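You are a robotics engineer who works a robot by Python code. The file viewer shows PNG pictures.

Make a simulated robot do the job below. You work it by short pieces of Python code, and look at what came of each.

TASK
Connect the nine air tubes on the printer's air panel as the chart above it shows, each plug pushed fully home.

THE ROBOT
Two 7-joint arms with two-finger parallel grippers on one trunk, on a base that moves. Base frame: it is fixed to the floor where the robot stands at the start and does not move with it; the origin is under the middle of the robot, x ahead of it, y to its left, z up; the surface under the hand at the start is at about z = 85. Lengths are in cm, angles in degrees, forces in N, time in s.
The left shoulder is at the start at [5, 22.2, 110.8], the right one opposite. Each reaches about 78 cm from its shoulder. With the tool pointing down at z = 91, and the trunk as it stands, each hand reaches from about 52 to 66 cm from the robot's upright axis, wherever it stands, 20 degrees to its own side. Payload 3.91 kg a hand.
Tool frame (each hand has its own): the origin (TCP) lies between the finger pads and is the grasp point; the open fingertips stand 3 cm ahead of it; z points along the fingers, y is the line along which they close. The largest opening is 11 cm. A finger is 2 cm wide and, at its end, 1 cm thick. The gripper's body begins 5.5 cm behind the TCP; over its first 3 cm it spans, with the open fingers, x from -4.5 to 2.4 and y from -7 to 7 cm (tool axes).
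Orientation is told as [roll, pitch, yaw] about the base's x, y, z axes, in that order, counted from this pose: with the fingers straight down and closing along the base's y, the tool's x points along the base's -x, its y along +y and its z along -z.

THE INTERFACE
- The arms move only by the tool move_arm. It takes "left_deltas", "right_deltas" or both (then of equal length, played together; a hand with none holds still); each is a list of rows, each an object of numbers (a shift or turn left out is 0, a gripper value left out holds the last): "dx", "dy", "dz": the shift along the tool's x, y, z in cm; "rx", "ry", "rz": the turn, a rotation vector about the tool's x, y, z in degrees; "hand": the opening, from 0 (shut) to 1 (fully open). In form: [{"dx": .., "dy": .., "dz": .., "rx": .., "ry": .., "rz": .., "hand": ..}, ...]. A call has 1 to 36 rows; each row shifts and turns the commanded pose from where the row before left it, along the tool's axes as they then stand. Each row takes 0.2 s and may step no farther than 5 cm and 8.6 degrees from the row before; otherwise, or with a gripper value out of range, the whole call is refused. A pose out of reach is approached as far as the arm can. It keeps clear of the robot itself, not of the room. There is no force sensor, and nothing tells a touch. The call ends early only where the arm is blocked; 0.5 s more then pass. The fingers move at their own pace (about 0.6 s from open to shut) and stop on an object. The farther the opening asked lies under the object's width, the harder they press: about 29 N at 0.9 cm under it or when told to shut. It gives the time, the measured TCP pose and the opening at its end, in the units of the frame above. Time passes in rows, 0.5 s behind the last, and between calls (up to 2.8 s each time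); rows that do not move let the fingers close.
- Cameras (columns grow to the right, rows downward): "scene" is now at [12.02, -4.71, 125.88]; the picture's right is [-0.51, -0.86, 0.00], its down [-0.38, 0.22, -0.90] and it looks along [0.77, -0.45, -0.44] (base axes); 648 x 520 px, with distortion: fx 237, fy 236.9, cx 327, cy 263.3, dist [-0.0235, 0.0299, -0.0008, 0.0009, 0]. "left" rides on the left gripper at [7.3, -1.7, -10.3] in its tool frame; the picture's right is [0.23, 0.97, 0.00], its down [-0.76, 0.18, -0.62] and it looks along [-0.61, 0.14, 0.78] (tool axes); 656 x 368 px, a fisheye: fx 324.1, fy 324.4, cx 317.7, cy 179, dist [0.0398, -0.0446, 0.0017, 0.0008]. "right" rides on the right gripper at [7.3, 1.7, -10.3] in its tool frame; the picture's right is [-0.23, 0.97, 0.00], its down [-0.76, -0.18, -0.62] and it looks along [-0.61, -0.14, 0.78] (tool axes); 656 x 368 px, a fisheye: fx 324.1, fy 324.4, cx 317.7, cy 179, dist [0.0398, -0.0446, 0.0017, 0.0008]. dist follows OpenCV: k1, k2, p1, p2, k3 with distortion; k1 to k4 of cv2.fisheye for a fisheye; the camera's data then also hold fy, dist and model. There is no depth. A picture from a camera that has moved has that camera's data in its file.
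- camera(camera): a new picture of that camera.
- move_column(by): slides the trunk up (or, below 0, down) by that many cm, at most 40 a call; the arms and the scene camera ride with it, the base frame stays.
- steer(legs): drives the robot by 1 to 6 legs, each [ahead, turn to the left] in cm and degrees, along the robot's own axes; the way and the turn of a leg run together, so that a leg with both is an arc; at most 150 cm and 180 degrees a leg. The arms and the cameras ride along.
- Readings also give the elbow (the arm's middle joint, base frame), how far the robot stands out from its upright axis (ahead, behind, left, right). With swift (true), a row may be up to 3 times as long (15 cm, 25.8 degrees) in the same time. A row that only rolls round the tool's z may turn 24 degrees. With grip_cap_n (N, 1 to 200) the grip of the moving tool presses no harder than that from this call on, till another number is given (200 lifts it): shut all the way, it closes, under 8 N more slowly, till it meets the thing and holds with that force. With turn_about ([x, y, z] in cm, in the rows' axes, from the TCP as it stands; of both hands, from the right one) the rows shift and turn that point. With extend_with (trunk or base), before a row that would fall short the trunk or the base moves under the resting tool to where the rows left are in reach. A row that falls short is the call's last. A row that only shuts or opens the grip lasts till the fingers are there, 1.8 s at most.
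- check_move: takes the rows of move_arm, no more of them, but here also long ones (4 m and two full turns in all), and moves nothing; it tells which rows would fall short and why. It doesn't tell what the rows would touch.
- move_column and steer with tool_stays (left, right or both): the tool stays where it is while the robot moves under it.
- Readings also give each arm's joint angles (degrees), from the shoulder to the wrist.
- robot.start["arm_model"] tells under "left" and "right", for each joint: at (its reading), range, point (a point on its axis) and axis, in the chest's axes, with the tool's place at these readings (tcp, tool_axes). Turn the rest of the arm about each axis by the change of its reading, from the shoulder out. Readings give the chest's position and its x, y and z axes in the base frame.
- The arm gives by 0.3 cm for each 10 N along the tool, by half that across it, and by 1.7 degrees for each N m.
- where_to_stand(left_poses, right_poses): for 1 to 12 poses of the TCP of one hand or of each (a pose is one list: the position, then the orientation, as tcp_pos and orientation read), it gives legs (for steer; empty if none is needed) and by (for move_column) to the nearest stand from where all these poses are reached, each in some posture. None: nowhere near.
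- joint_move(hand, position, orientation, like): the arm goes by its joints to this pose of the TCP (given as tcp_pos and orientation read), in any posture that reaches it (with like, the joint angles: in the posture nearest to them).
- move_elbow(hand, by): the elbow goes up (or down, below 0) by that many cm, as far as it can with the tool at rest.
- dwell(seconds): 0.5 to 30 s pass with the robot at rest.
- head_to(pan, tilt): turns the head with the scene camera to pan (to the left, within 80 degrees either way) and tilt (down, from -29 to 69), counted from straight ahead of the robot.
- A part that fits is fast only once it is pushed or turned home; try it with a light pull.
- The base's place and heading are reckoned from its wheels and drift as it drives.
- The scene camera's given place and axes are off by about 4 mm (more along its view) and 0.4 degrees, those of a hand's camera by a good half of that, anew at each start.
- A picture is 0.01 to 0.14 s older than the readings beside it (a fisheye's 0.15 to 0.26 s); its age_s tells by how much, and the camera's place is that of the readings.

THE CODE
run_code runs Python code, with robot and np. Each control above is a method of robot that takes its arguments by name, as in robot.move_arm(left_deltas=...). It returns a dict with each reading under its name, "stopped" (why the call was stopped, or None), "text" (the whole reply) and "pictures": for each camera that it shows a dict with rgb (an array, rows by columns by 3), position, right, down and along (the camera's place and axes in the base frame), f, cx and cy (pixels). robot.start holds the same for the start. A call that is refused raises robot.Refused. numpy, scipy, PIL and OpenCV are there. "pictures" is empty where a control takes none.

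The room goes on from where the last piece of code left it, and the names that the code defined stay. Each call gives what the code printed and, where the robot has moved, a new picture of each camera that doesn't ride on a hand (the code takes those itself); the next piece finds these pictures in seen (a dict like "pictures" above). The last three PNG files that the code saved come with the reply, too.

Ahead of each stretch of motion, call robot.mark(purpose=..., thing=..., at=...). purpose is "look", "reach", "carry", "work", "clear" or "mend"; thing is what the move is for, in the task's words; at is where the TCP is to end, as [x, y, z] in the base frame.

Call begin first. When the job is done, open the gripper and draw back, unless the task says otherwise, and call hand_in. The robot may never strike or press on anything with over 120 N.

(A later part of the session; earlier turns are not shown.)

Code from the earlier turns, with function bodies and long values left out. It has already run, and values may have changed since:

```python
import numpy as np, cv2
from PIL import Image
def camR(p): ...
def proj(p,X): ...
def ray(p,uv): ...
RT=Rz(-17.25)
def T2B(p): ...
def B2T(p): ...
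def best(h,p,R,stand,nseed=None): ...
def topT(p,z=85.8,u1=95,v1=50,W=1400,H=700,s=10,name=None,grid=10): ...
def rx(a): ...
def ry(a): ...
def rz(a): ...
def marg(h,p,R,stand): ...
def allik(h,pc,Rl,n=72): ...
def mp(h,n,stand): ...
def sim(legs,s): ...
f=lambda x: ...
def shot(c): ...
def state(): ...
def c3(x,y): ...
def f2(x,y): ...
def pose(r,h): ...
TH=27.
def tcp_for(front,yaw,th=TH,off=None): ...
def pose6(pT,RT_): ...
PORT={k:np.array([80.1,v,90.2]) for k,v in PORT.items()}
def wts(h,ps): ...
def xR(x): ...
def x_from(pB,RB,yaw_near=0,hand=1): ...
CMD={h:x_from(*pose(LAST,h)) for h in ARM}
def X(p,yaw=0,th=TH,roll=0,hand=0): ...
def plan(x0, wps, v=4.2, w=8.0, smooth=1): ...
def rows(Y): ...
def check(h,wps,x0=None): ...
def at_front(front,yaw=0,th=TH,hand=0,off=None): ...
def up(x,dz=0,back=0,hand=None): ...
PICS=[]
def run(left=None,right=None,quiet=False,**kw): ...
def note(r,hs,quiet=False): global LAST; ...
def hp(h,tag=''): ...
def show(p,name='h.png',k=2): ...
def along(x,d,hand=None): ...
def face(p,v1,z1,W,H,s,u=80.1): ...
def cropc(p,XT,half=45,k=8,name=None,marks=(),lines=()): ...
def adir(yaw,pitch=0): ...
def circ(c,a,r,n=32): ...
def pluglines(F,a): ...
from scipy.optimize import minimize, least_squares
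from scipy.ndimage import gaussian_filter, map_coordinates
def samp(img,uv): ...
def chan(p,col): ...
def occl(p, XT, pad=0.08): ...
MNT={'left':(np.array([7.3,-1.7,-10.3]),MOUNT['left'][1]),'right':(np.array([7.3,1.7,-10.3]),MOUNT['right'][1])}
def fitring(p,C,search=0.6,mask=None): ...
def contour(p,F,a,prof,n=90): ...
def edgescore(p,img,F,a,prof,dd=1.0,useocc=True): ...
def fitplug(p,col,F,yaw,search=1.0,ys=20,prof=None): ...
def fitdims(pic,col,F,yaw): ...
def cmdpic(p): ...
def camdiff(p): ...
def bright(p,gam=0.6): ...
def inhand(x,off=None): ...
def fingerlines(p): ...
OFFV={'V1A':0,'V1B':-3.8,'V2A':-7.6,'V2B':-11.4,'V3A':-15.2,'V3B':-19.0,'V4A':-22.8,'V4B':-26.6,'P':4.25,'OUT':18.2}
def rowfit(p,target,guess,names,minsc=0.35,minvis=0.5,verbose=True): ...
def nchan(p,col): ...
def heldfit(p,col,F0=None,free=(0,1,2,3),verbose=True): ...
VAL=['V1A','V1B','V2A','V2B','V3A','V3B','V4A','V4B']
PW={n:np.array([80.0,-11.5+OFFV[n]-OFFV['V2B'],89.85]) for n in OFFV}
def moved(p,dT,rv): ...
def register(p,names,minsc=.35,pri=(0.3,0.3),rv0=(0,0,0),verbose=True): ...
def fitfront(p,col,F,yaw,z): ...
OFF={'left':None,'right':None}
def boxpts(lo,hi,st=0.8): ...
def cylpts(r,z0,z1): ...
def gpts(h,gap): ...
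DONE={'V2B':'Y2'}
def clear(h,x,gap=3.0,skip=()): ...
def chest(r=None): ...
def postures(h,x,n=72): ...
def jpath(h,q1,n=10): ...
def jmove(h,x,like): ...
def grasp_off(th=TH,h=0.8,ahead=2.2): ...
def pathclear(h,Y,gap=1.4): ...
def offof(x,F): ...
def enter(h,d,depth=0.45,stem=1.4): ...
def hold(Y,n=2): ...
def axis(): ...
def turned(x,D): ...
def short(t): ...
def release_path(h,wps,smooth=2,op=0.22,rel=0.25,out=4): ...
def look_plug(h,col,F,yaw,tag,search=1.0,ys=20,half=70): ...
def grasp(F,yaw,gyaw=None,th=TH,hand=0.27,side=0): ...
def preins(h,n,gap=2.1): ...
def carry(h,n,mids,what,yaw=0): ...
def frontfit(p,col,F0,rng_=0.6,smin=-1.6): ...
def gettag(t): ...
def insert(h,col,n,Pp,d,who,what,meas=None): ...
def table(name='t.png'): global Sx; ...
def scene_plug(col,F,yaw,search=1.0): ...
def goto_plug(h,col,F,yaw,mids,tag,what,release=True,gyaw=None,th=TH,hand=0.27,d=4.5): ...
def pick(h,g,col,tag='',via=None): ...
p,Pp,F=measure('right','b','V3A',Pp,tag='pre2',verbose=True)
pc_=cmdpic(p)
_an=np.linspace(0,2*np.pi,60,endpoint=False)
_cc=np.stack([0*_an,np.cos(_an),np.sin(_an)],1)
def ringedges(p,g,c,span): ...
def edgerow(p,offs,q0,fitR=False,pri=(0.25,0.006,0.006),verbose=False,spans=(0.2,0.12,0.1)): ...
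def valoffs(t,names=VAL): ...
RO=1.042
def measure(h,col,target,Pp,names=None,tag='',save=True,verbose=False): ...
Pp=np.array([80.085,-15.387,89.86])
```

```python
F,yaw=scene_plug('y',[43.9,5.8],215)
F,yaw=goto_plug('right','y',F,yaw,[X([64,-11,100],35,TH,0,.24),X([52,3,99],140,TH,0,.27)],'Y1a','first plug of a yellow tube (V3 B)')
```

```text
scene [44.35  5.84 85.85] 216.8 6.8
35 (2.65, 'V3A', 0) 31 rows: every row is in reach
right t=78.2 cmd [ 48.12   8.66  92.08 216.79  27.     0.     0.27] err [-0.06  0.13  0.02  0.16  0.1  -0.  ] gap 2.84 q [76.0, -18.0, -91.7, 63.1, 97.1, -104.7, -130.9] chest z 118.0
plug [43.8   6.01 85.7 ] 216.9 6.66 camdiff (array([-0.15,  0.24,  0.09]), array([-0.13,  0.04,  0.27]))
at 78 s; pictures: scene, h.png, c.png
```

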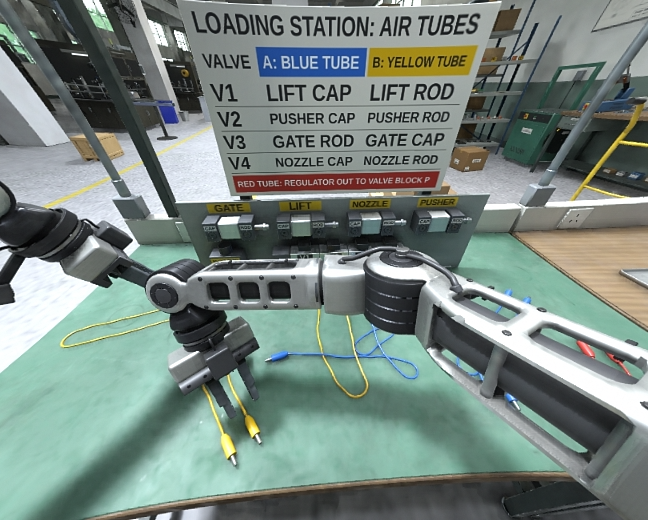

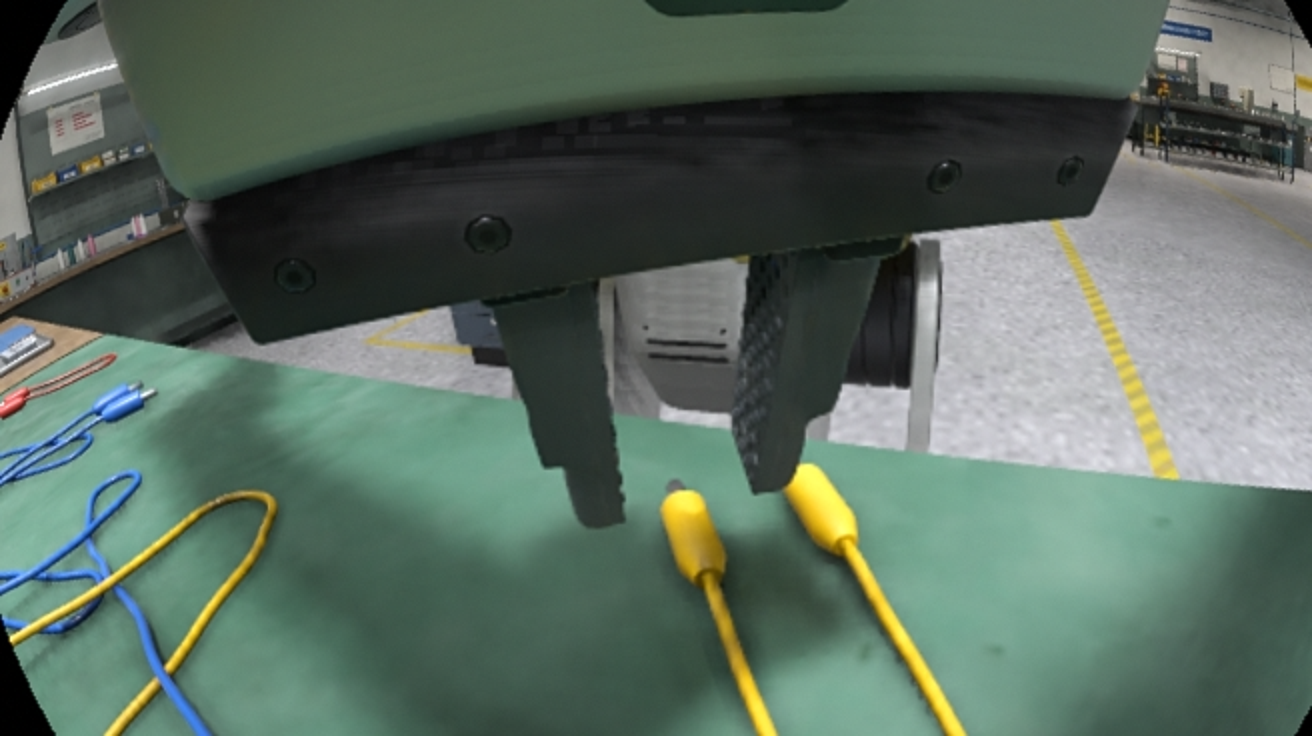

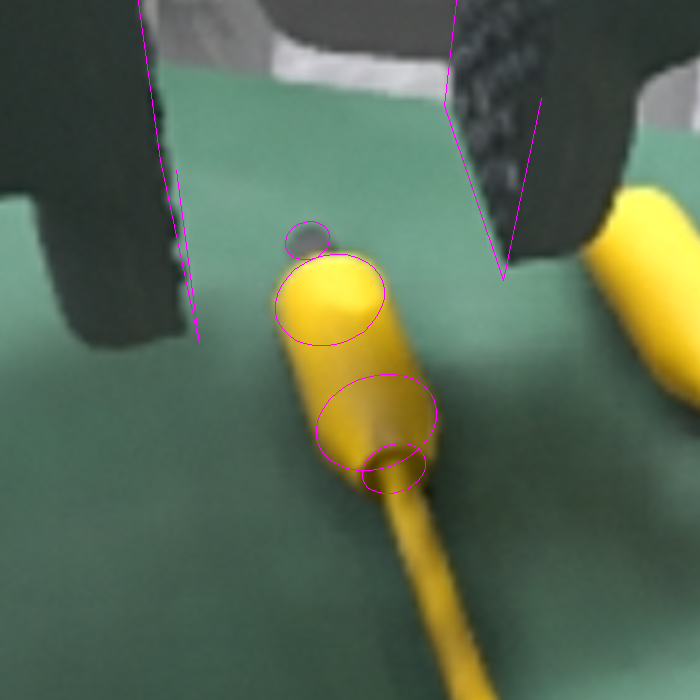

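```python
for n in PW: PW[n][2]=89.93
g=grasp(F+0.1*adir(yaw),yaw)
if pick('right',g,'y','Y1a'):
    x=CMD['right']; w1=up(x,5,2.5); w1[3]-=8
    if carry('right','V3B',[(w1,3),X([53,5,101],140),X([62,-8,101],45),X([70,-18.3,97.5],5)],'yellow plug to V3 B'):
        p,Pp,F=measure('right','y','V3B',PW['V3B'],tag='pre',verbose=True); show(p)
```

```text
right t=79.6 cmd [ 45.86   7.55  88.07 216.89  27.     0.     0.  ] err [-0.06 -0.08  0.    0.06  0.2   0.  ] gap 1.24 q [73.1, -15.4, -96.2, 69.0, 96.5, -99.7, -127.9] chest z 117.53
camdiff [-0.11  0.22  0.11] [-0.15  0.07  0.1 ]
OFF [-1.32  0.02  3.44] along 0.07 ok True
34 (1.22, 'V3A', 32) 31 rows: every row is in reach
right t=86.8 cmd [ 75.26 -19.12  92.4    0.    27.     0.     0.  ] err [ 0.06  0.04  0.14  0.1   0.1  -0.09] gap 1.24 q [76.1, 36.6, -85.9, 90.0, 55.3, -71.3, 60.4] chest z 117.78
{'V1A': 60, 'V1B': 60, 'V2A': 60, 'V2B': 38, 'V3A': 19, 'V4B': 38} rms 0.32 yaw -0.22 slope 0.08 R 1.043
pre camdiff [-0.1  -0.18  0.07] [-0.16 -0.22  0.12] port [ 80.21 -19.21  89.86] port-plug [ 2.246 -0.116 -0.07 ] off [-1.29  0.03  3.42] res 0.10
at 87 s; pictures: scene, g.png, c.png, h.png
```

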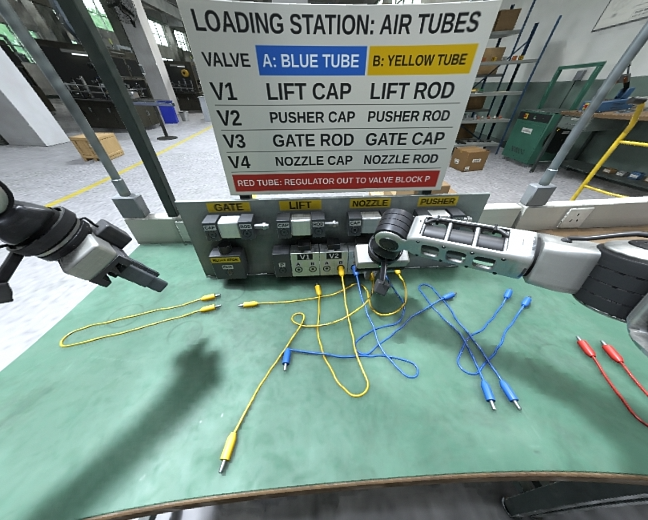

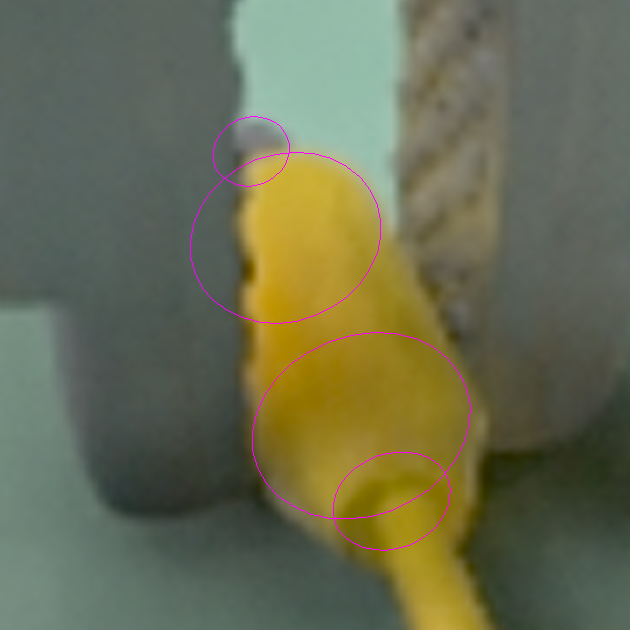

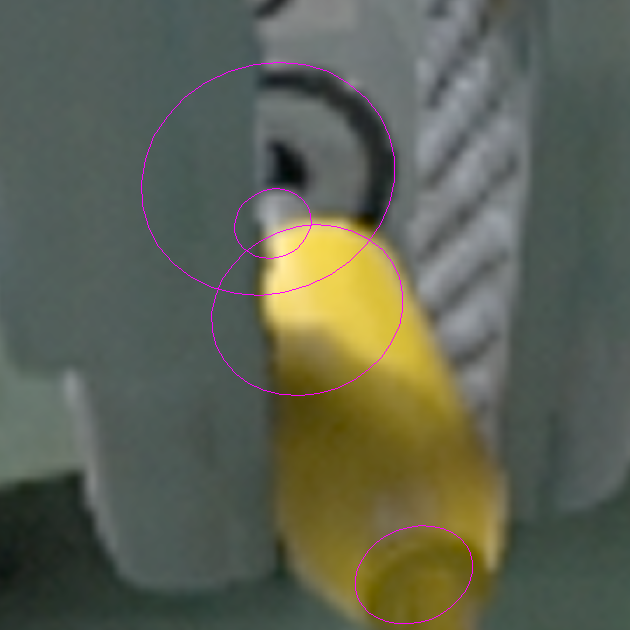

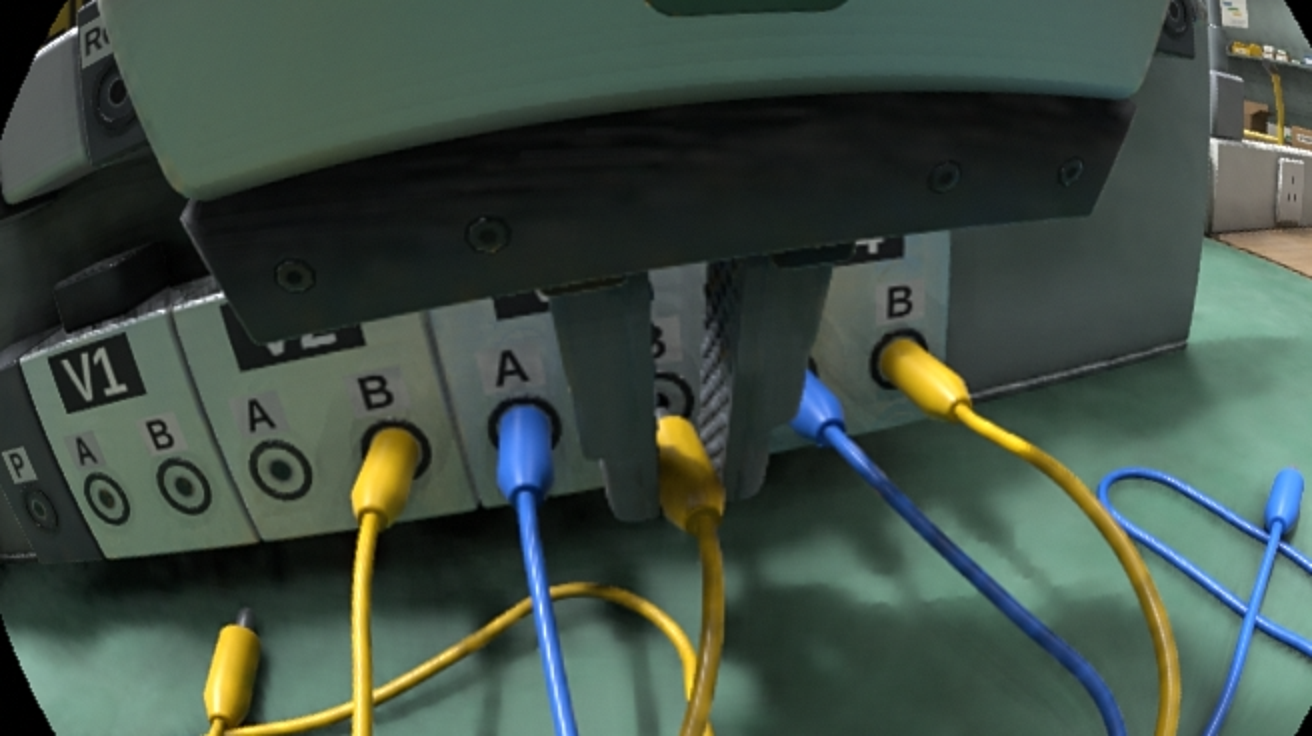

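```python
ok,Pq,F=insert('right','y','V3B',Pp,(Pp-F)+[0,0.01,0.06],'Y1','push yellow plug into V3 B'); table()
```

```text
right t=88.1 cmd [ 76.71 -19.23  92.39   0.    27.     0.     0.  ] err [-0.11  0.06  0.    0.1  -0.1  -0.09] gap 1.24 q [76.2, 34.8, -85.4, 85.6, 56.4, -70.4, 57.7] chest z 117.78
enter camdiff [-0.06 -0.17  0.08] [-0.04  0.11  0.04] port [ 80.26 -19.18  89.98] port-plug [0.869 0.027 0.057] off [-1.27  0.02  3.42] res 0.08
right t=89.3 cmd [ 77.9  -19.23  92.39   0.    27.     0.     0.  ] err [-0.33  0.05 -0.08  0.31 -0.6  -0.09] gap 1.24 q [76.3, 33.4, -85.0, 82.1, 57.6, -69.9, 55.2] chest z 117.74
right t=90.1 cmd [ 77.1  -19.23  92.39   0.    27.     0.     0.  ] err [ 0.44  0.04 -0.03  0.4   0.3   0.09] gap 1.24 q [76.0, 34.2, -84.9, 83.8, 56.1, -69.4, 56.6] chest z 117.64
pull camdiff [ 0.39 -0.26 -0.06] [ 0.07 -0.62  0.29] port [ 79.69 -19.19  89.99] port-plug [-0.063  0.013  0.065] off [-1.25  0.03  3.4 ] res 0.09
push err -0.33 pull err 0.44 HOME
at 90 s; pictures: scene, c.png, t.png
```

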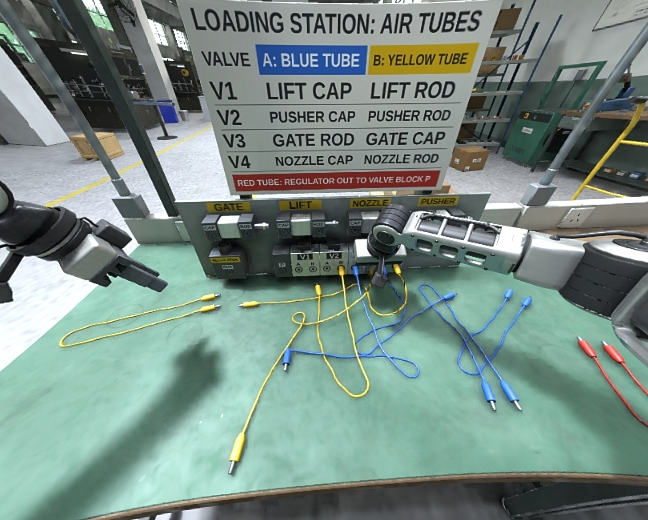

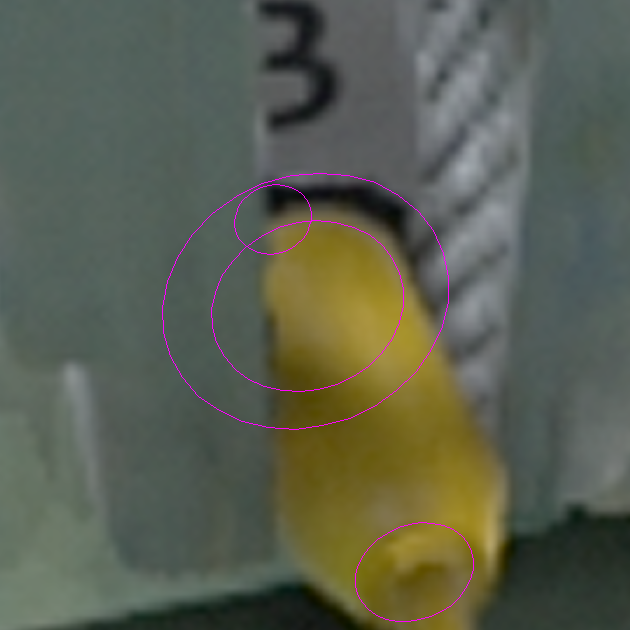

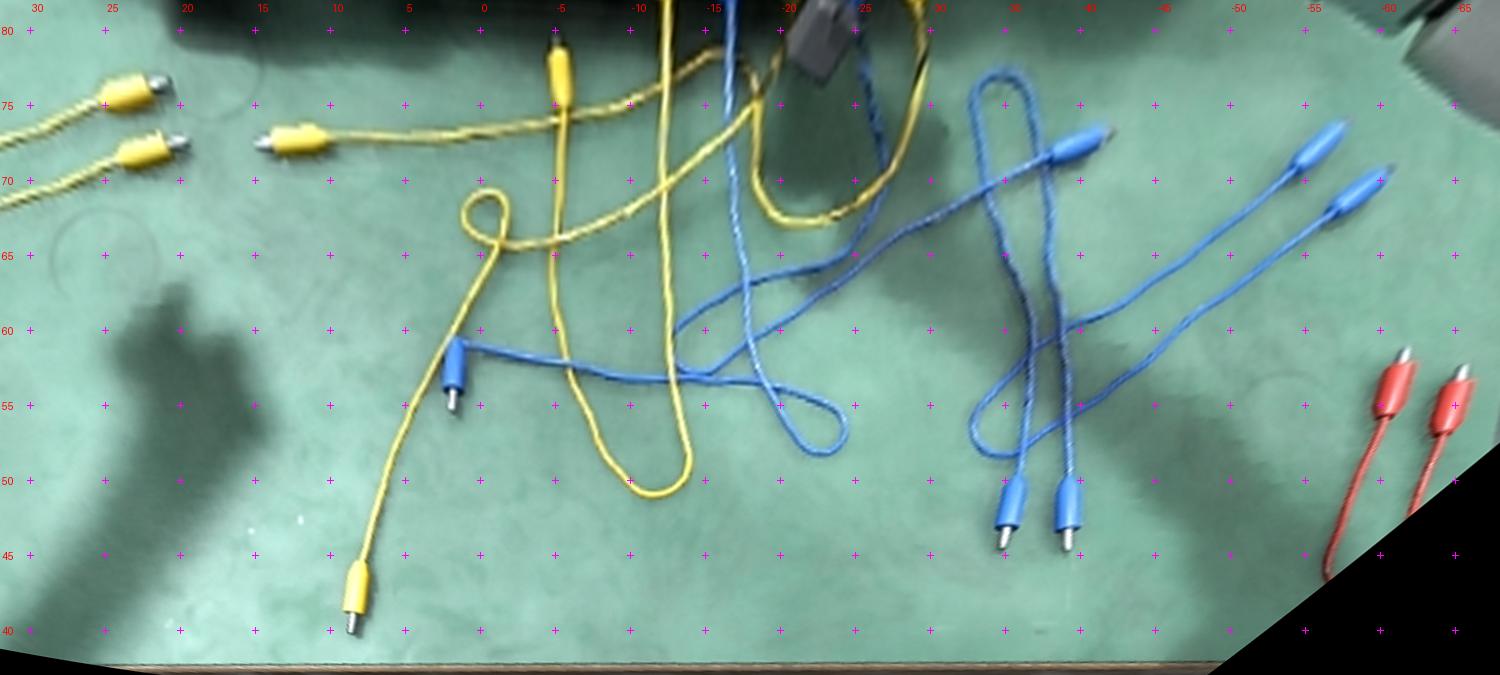

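```python
F,yaw=scene_plug('b',[46.8,-35.1],172)
F,yaw=goto_plug('right','b',F,yaw,[X([66,-23,100],30,TH,0,.24),X([56,-33,99],125,TH,0,.27)],'B3a','first plug of a blue tube (V2 A)')
```

```text
scene [ 47.18 -35.14  85.85] 166.7 6.1
29 (2.67, 'V4A', 0) 25 rows: every row is in reach
right t=96.6 cmd [ 51.77 -36.23  92.08 166.68  27.     0.     0.27] err [-0.04  0.11 -0.17 -0.04  0.    0.18] gap 2.86 q [73.4, 70.5, -85.8, 104.3, 102.2, -98.0, -130.1] chest z 117.26
plug [ 46.19 -34.7   85.7 ] 167.1 5.74 camdiff (array([0.04, 0.33, 0.05]), array([-0.34,  0.25, -0.1 ]))
at 97 s; pictures: scene, h.png, c.png
```

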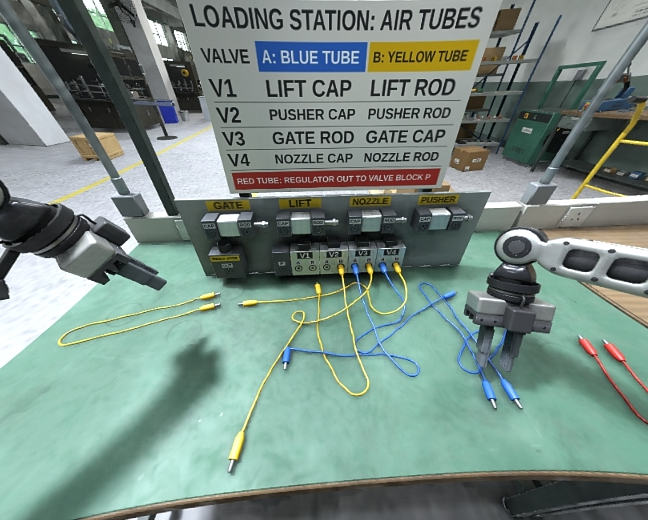

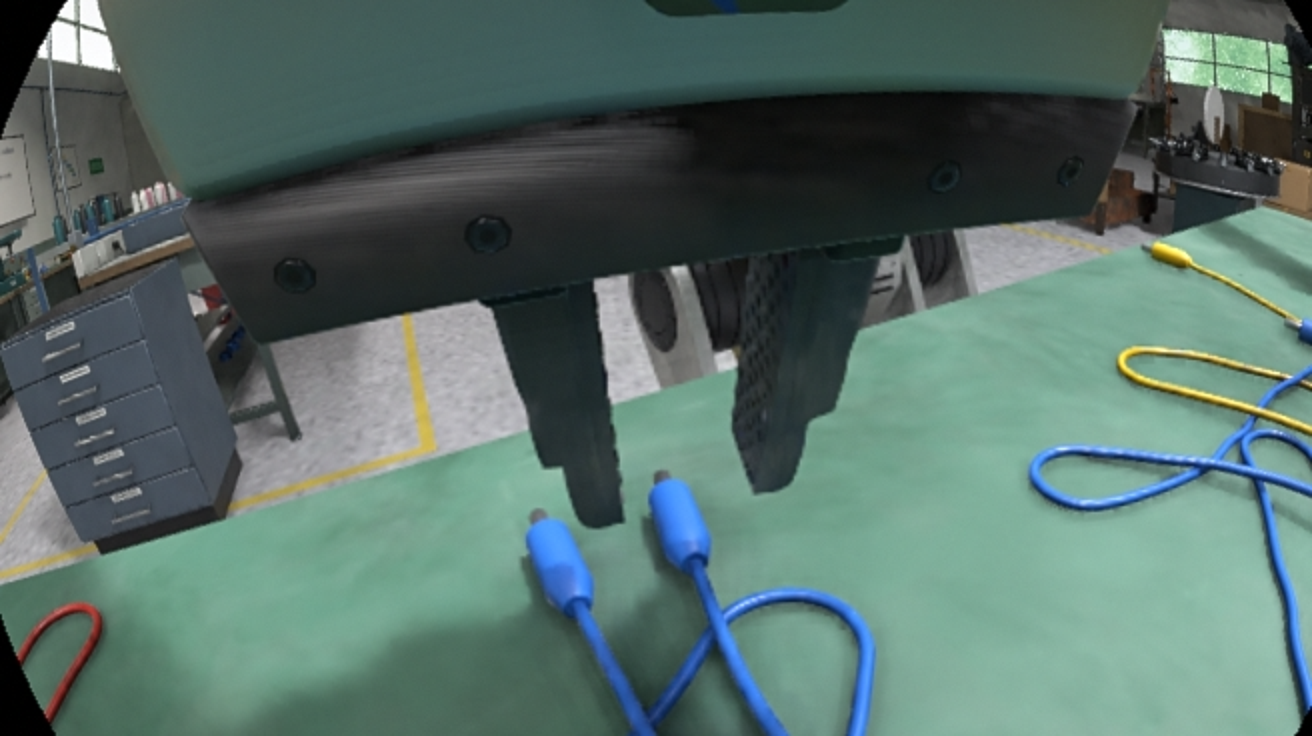

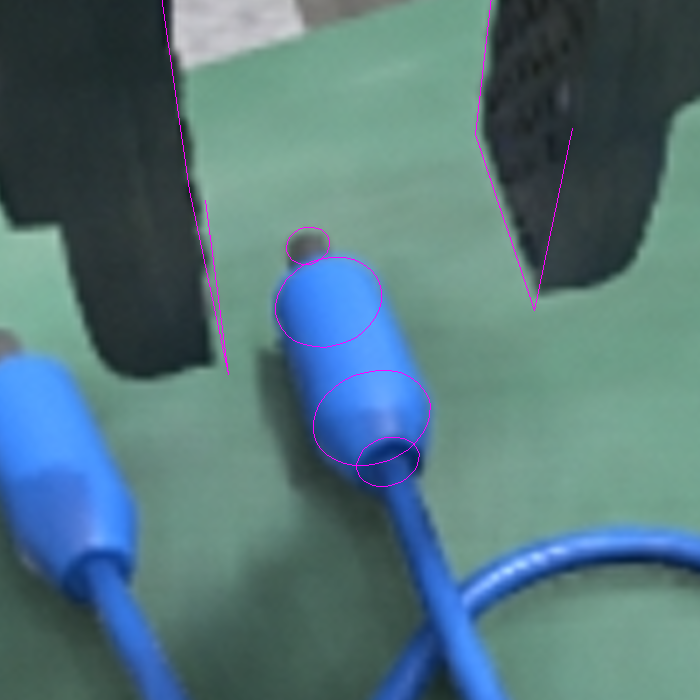

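```python
g=grasp(F+0.05*adir(yaw),yaw)
if pick('right',g,'b','B3a'):
    x=CMD['right']; w1=up(x,5,2.5); w1[3]-=8
    if carry('right','V2A',[(w1,3),X([55,-28,100],105),X([62,-15,100],40),X([70,-8,97.5],5)],'blue plug to V2 A'):
        p,Pp,F=measure('right','b','V2A',PW['V2A'],tag='pre',verbose=True); show(p)
```

```text
right t=98.2 cmd [ 48.75 -35.28  88.07 167.14  27.     0.     0.  ] err [-0.1   0.08  0.12 -0.05  0.2   0.27] gap 1.25 q [68.0, 72.1, -88.1, 109.5, 98.5, -91.1, -128.4] chest z 117.26
camdiff [0.02 0.25 0.12] [-0.3   0.15 -0.12]
OFF [-1.2   0.01  3.38] along -0.07 ok True
28 (1.59, 'V2B', 26) 25 rows: every row is in reach
right t=104.1 cmd [75.4  -7.71 92.4   0.   27.    0.    0.  ] err [ 0.07  0.05 -0.08  0.04  0.1   0.18] gap 1.25 q [78.8, 17.9, -88.4, 79.4, 54.8, -74.9, 68.2] chest z 117.17
{'V1A': 60, 'V1B': 42, 'V3A': 39, 'V3B': 40, 'V4A': 33, 'V4B': 25} rms 0.25 yaw -0.09 slope -0.23 R 1.038
pre camdiff [-0.01 -0.17  0.07] [ 0.25 -0.14  0.13] port [80.13 -7.84 89.92] port-plug [ 2.295 -0.174 -0.01 ] off [-1.06  0.04  3.31] res 0.01
at 104 s; pictures: scene, g.png, c.png, h.png
```

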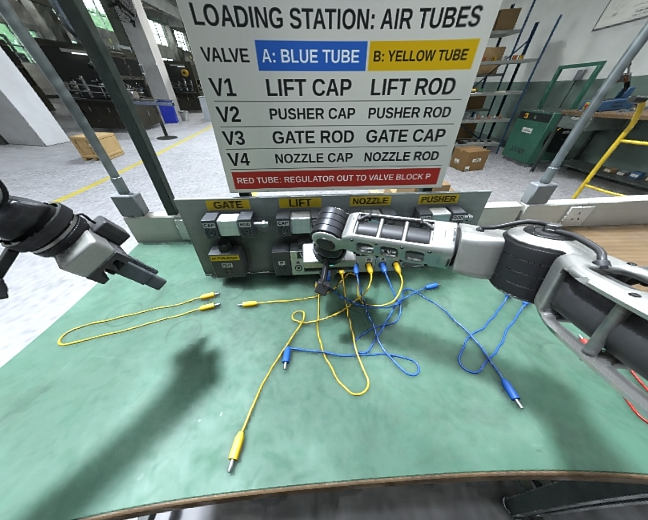

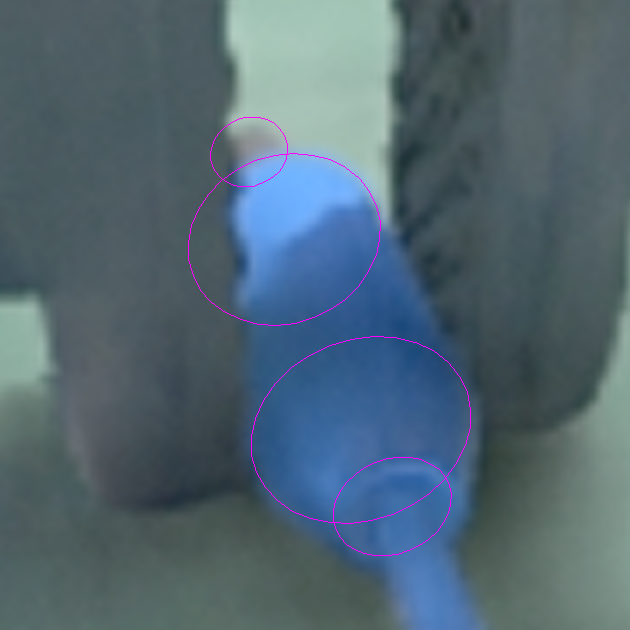

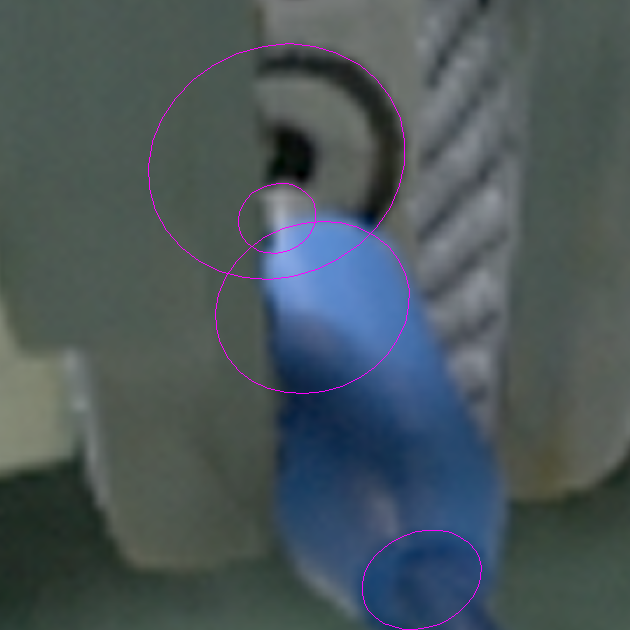

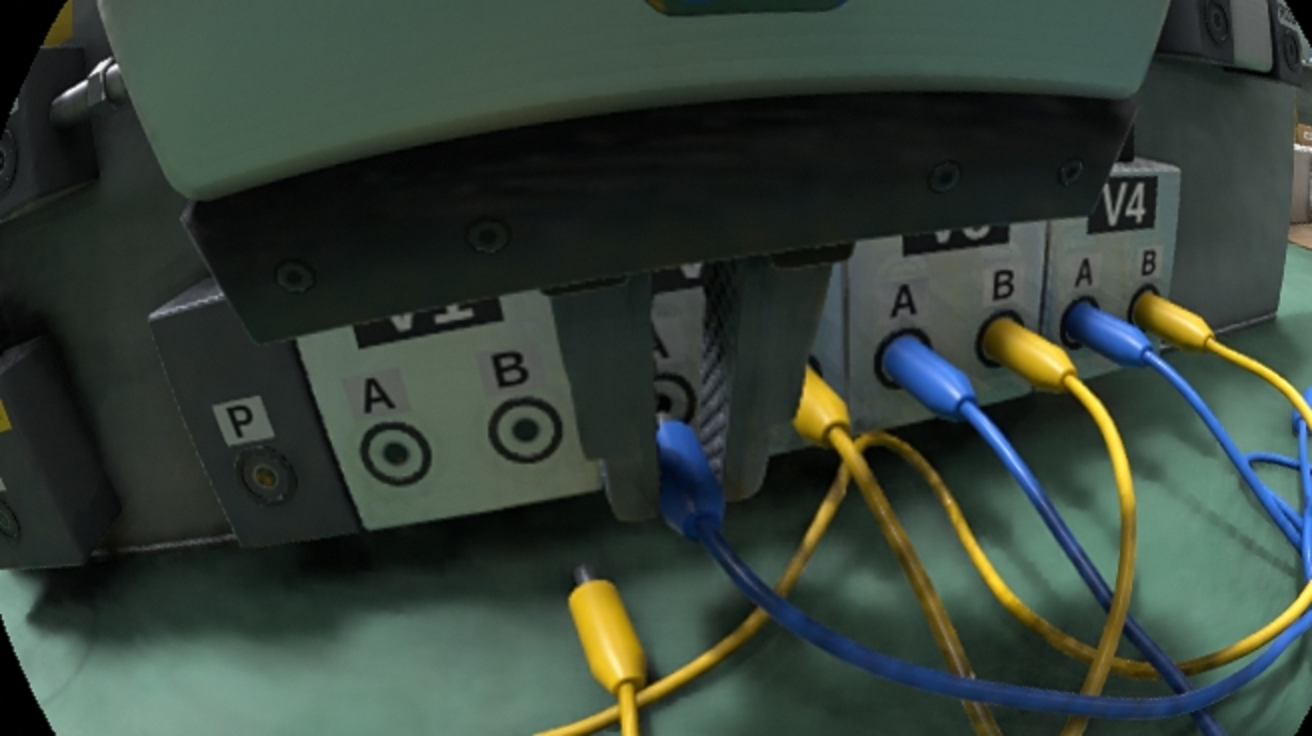

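```python
ok,Pq,F=insert('right','b','V2A',Pp,(Pp-F)+[-0.05,0.02,0.06],'B3','push blue plug into V2 A'); table()
```

```text
right t=105.7 cmd [76.84 -7.86 92.45  0.   27.    0.    0.  ] err [-0.08  0.12  0.1   0.14  0.1   0.18] gap 1.25 q [79.2, 16.7, -88.9, 75.2, 56.2, -73.1, 65.8] chest z 117.56
enter camdiff [-0.1  -0.01  0.16] [0.18 0.11 0.16] port [80.33 -7.85 89.92] port-plug [ 1.058 -0.029 -0.059] off [-1.05  0.04  3.3 ] res 0.11
right t=106.6 cmd [78.22 -7.86 92.45  0.   27.    0.    0.  ] err [-0.56  0.06  0.15 -0.11 -0.5   0.09] gap 1.2 q [79.2, 15.2, -88.4, 71.1, 57.2, -72.4, 63.2] chest z 117.38
right t=107.4 cmd [77.42 -7.86 92.45  0.   27.    0.    0.  ] err [0.2  0.06 0.11 0.14 0.3  0.18] gap 1.23 q [79.1, 15.8, -88.4, 72.7, 56.0, -72.3, 64.3] chest z 117.35
pull camdiff [ 0.31 -0.11  0.14] [ 0.3  -0.4   0.05] port [79.94 -7.85 89.93] port-plug [ 0.119 -0.011 -0.052] off [-1.02  0.02  3.29] res 0.10
push err -0.56 pull err 0.20 HOME
at 107 s; pictures: scene, c.png, t.png
```

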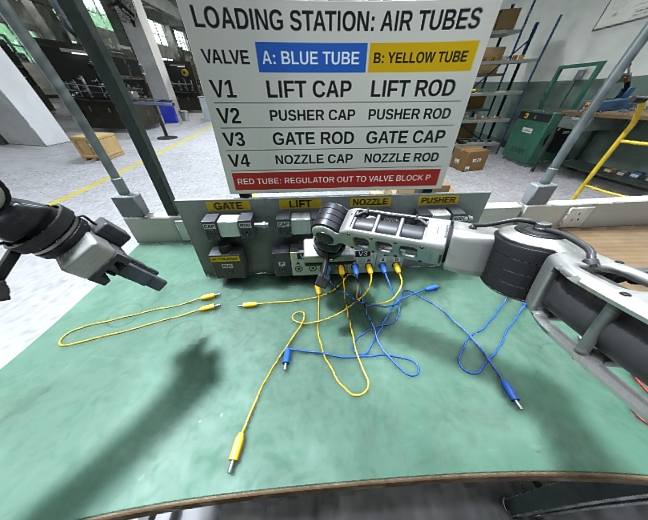

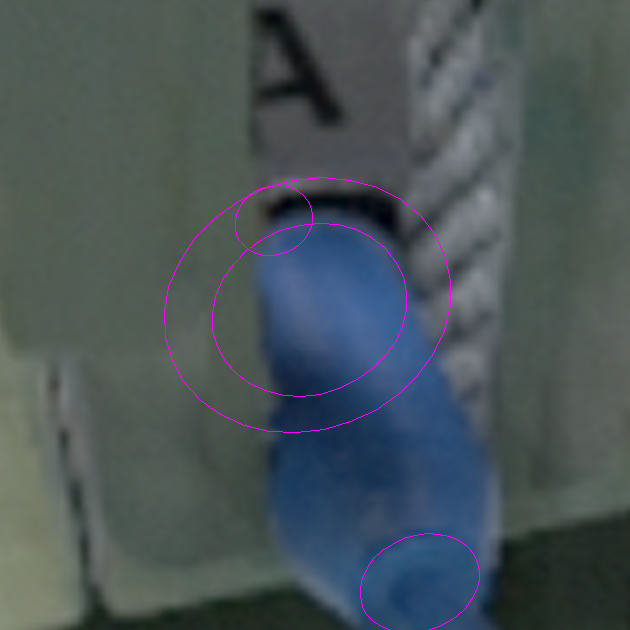

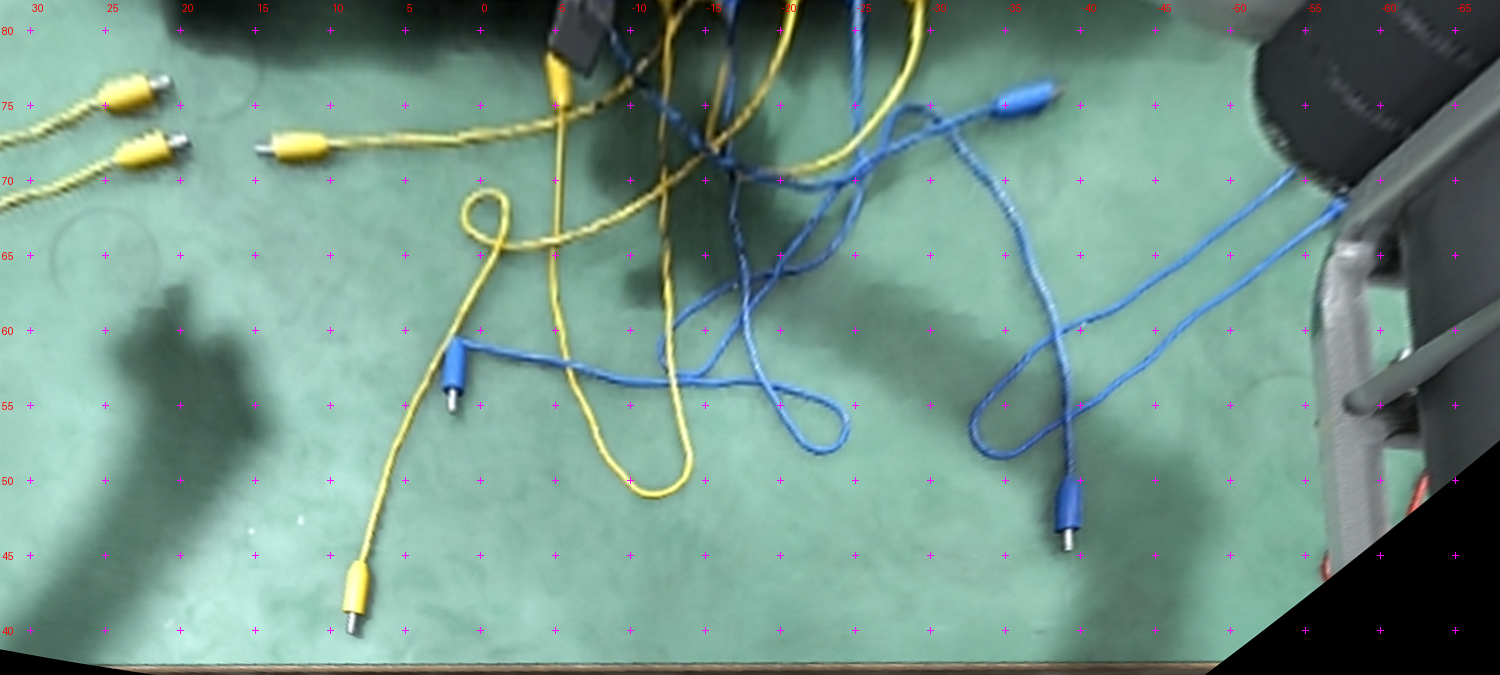

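```python
CV=dict(GC=19.4,GR=11.2,LC=2.4,LR=-5.8,NC=-14.6,NR=-22.8,PC=-31.6,PR=-39.8)
obs={n:[] for n in CV}
for q0 in PICS:
    if q0['hand']!='right' and 0: continue
    if not(q0['tag'].endswith('pre') or q0['tag'].endswith('pull')): continue
    q=cmdpic(q0)
    for n,v in CV.items():
        c=np.array([80.1,v,101.6]); uv=proj(q,T2B(c))[0]; cam=B2T(q['position'])
        if not(8<uv[0]<648 and 8<uv[1]<360) or np.hypot(uv[0]-318,uv[1]-179)>352: continue
        Xt=((T2B(c)-q['position'])@camR(q))@MNT[q['hand']][1].T+MNT[q['hand']][0]
        o=fitring(q,c,search=.7)
        if o is not None and o[1]>0.15 and o[2]>.7: obs[n].append((q,o[3])); print(q0['tag'],q0['hand'],n,o[0].round(2),round(o[1],2),cam.round())
F,yaw=scene_plug('b',[75.9,-37.7],-78)
for th in (27,35,40):
    for gy in (-65,-55,-48):
        g=grasp(F,yaw,gy,th,0.31); print(th,gy,clear('right',g,3.4)[:2],clear('right',along(g,-4.5),3.4)[:1])
```

```text
Y2a pre left GC [ 80.1   19.58 101.52] 0.2 [ 61. -10.  99.]
V2B pull left GR [ 80.1   11.55 101.47] 0.24 [ 66. -13.  98.]
V4A pre right LR [ 80.1   -5.78 101.51] 0.32 [ 62. -21.  95.]
V4A pull right LR [ 80.1   -5.57 101.67] 0.3 [ 64. -21.  95.]
B1a pre right GR [ 80.1   11.27 101.7 ] 0.2 [ 54. -12.  98.]
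V3A pre right LC [ 80.1    2.24 101.51] 0.26 [ 64. -13.  98.]
V3A pre right PR [ 80.1  -39.7  101.47] 0.19 [ 64. -13.  98.]
V3A pull right PR [ 80.1  -40.15 101.76] 0.2 [ 66. -14.  98.]
V3B pull right LR [ 80.1   -5.66 101.69] 0.31 [ 66. -17.  98.]
V2A pre right PC [ 80.1  -31.46 101.71] 0.18 [64. -6. 98.]
V2A pull right PC [ 80.1  -31.78 101.82] 0.19 [66. -6. 98.]
scene [ 75.73 -37.49  85.85] -74.8 6.4
27 -65 [(0.57, 'cylPu'), (1.29, 'V4B')] [(0.57, 'cylPu')]
27 -55 [(1.12, 'V4B'), (1.34, 'cylPu')] [(1.34, 'cylPu')]
27 -48 [(1.59, 'V4B'), (1.89, 'cylPu')] [(1.94, 'cylPu')]
35 -65 [(0.24, 'V4B'), (1.45, 'cylPu')] [(1.45, 'cylPu')]
35 -55 [(0.71, 'V4B'), (2.46, 'cylPu')] [(2.49, 'cylPu')]
35 -48 [(1.46, 'V4B'), (2.87, 'valves')] [(3.28, 'cylPu')]
40 -65 [(-0.27, 'V4B'), (1.84, 'valves')] [(1.95, 'V4B')]
40 -55 [(0.59, 'V4B'), (2.53, 'valves')] [(2.72, 'V4B')]
40 -48 [(1.47, 'V4B'), (2.86, 'valves')] [(3.35, 'V4B')]
at 107 s; pictures: none, as the robot has not moved
```

```python
for n,v in dict(GC=19.5,GR=11.3,LC=2.35,LR=-5.8,NC=-14.65,NR=-22.8,PC=-31.65,PR=-39.8).items(): PW[n]=np.array([80.1,v,101.6]); PORT[n]=PW[n].copy()
for n in OFFV: PORT[n]=PW[n].copy()
F,yaw=goto_plug('right','b',F,yaw,[X([69,-14,100],-12,TH,0,.25),X([69.5,-27,99],-42,TH,0,.31)],'B4b',"free end of V4 A's blue tube",gyaw=-52,hand=0.31)
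```

```text
16 (1.54, 'V4B', 11) 12 rows: every row is in reach
right t=111.6 cmd [ 73.43 -33.48  92.08 -52.    27.     0.     0.31] err [ 0.04  0.07 -0.14  0.04  0.1   0.18] gap 3.32 q [78.1, 45.4, -87.5, 87.9, 54.9, -87.5, 99.3] chest z 116.9
plug [ 75.12 -37.55  85.7 ] -76.1 4.51 camdiff (array([-0.23, -0.1 , -0.03]), array([-0.02, -0.29, -0.13]))
at 112 s; pictures: scene, h.png, c.png
```

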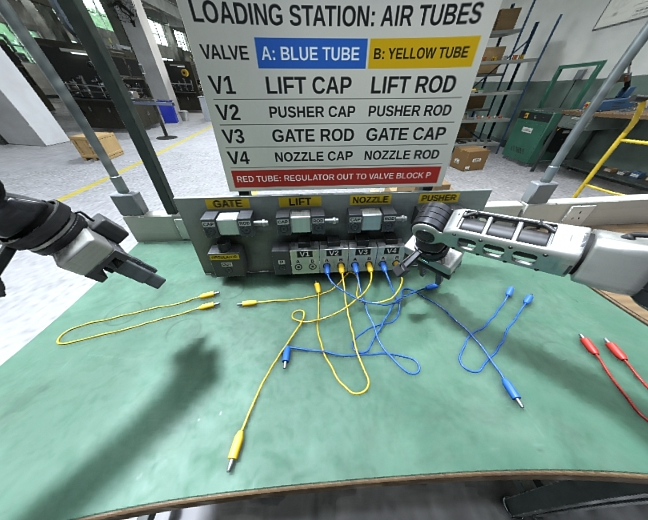

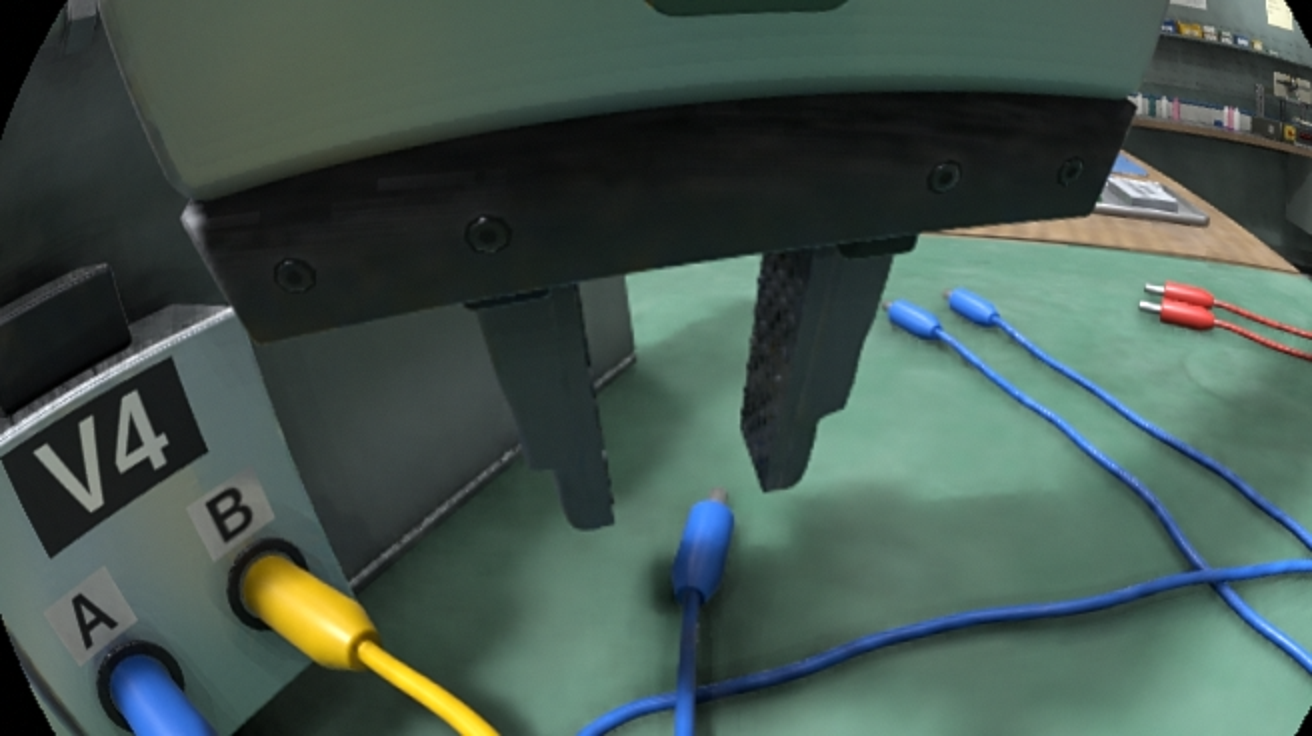

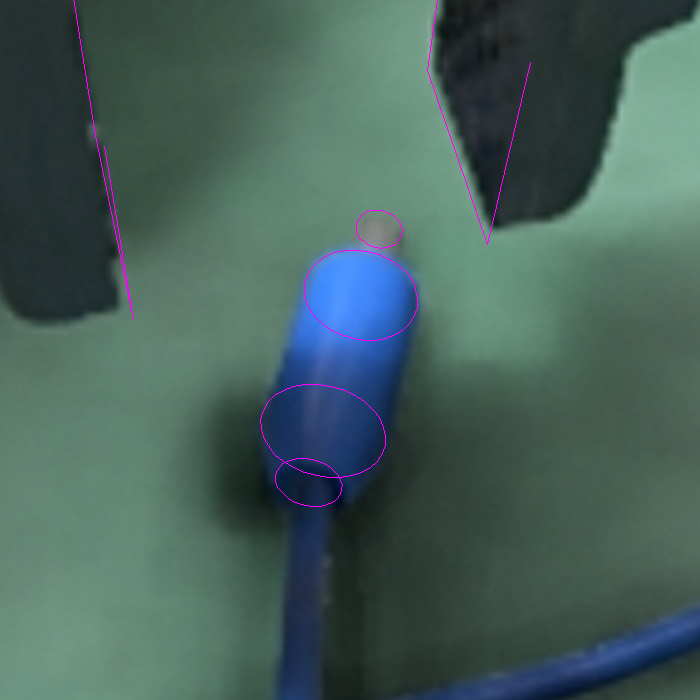

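```python
g=grasp(F+0.05*adir(yaw),yaw,-53,hand=0.31); print(clear('right',g,3.4))
if pick('right',g,'b','B4b'):
    x=CMD['right']; w1=x.copy(); w1[:3]+=[-2.5,1,5]; w1[3]+=5
    if carry('right','NC',[(w1,3),X([69.5,-21,102.5],-12)],'blue plug to NOZZLE CAP'):
        p=hp('right','NC pre'); pc_=cmdpic(p); show(bright(p,.7)); print(camdiff(p))
        for n in ('LC','LR','NC','NR','PC'): print(n,fitring(pc_,PW[n]))
        Image.fromarray(face(bright(pc_,.6),-1,106,34*45,8*45,45)).save('f.png')
```

```text
[(1.8, 'V4B'), (2.02, 'cylPu'), (3.14, 'valves')]
right t=113.0 cmd [ 74.14 -35.17  88.07 -53.    27.     0.     0.  ] err [ 0.04  0.18 -0.01  0.15  0.2   0.  ] gap 1.28 q [73.6, 44.4, -88.8, 82.0, 52.3, -81.3, 98.8] chest z 117.57
camdiff [-0.19  0.07  0.01] [-0.08 -0.07  0.16]
OFF [-1.58 -0.01  3.57] along 0.36 ok True
14 (1.8, 'V4B', 0) 11 rows: every row is in reach
right t=116.1 cmd [ 74.97 -14.64 104.07   0.    27.     0.     0.  ] err [-0.06  0.08 -0.1  -0.2   0.   -0.09] gap 1.28 q [90.1, 30.4, -83.7, 89.7, 66.3, -83.4, 61.8] chest z 117.52
(array([-0.15,  0.  , -0.01]), array([ 0.04, -0.1 , -0.01]))
LC (array([ 80.1       ,   2.2210738 , 101.76615717]), np.float64(0.22717785717781327), np.float64(1.0), array([583.2133749 , 124.57589965]))
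LR (array([ 80.1       ,  -5.85322298, 101.72715706]), np.float64(0.24945862513785444), np.float64(1.0), array([478.33982084, 142.24070466]))
NC None
NR (array([ 80.1       , -22.71373455, 101.73216328]), np.float64(0.23148954490236964), np.float64(1.0), array([202.21502748, 193.10547842]))
PC (array([ 80.1       , -31.45966426, 101.77473482]), np.float64(0.22774173474512202), np.float64(1.0), array([105.82878276, 212.22776806]))
at 116 s; pictures: scene, g.png, h.png, f.png
```

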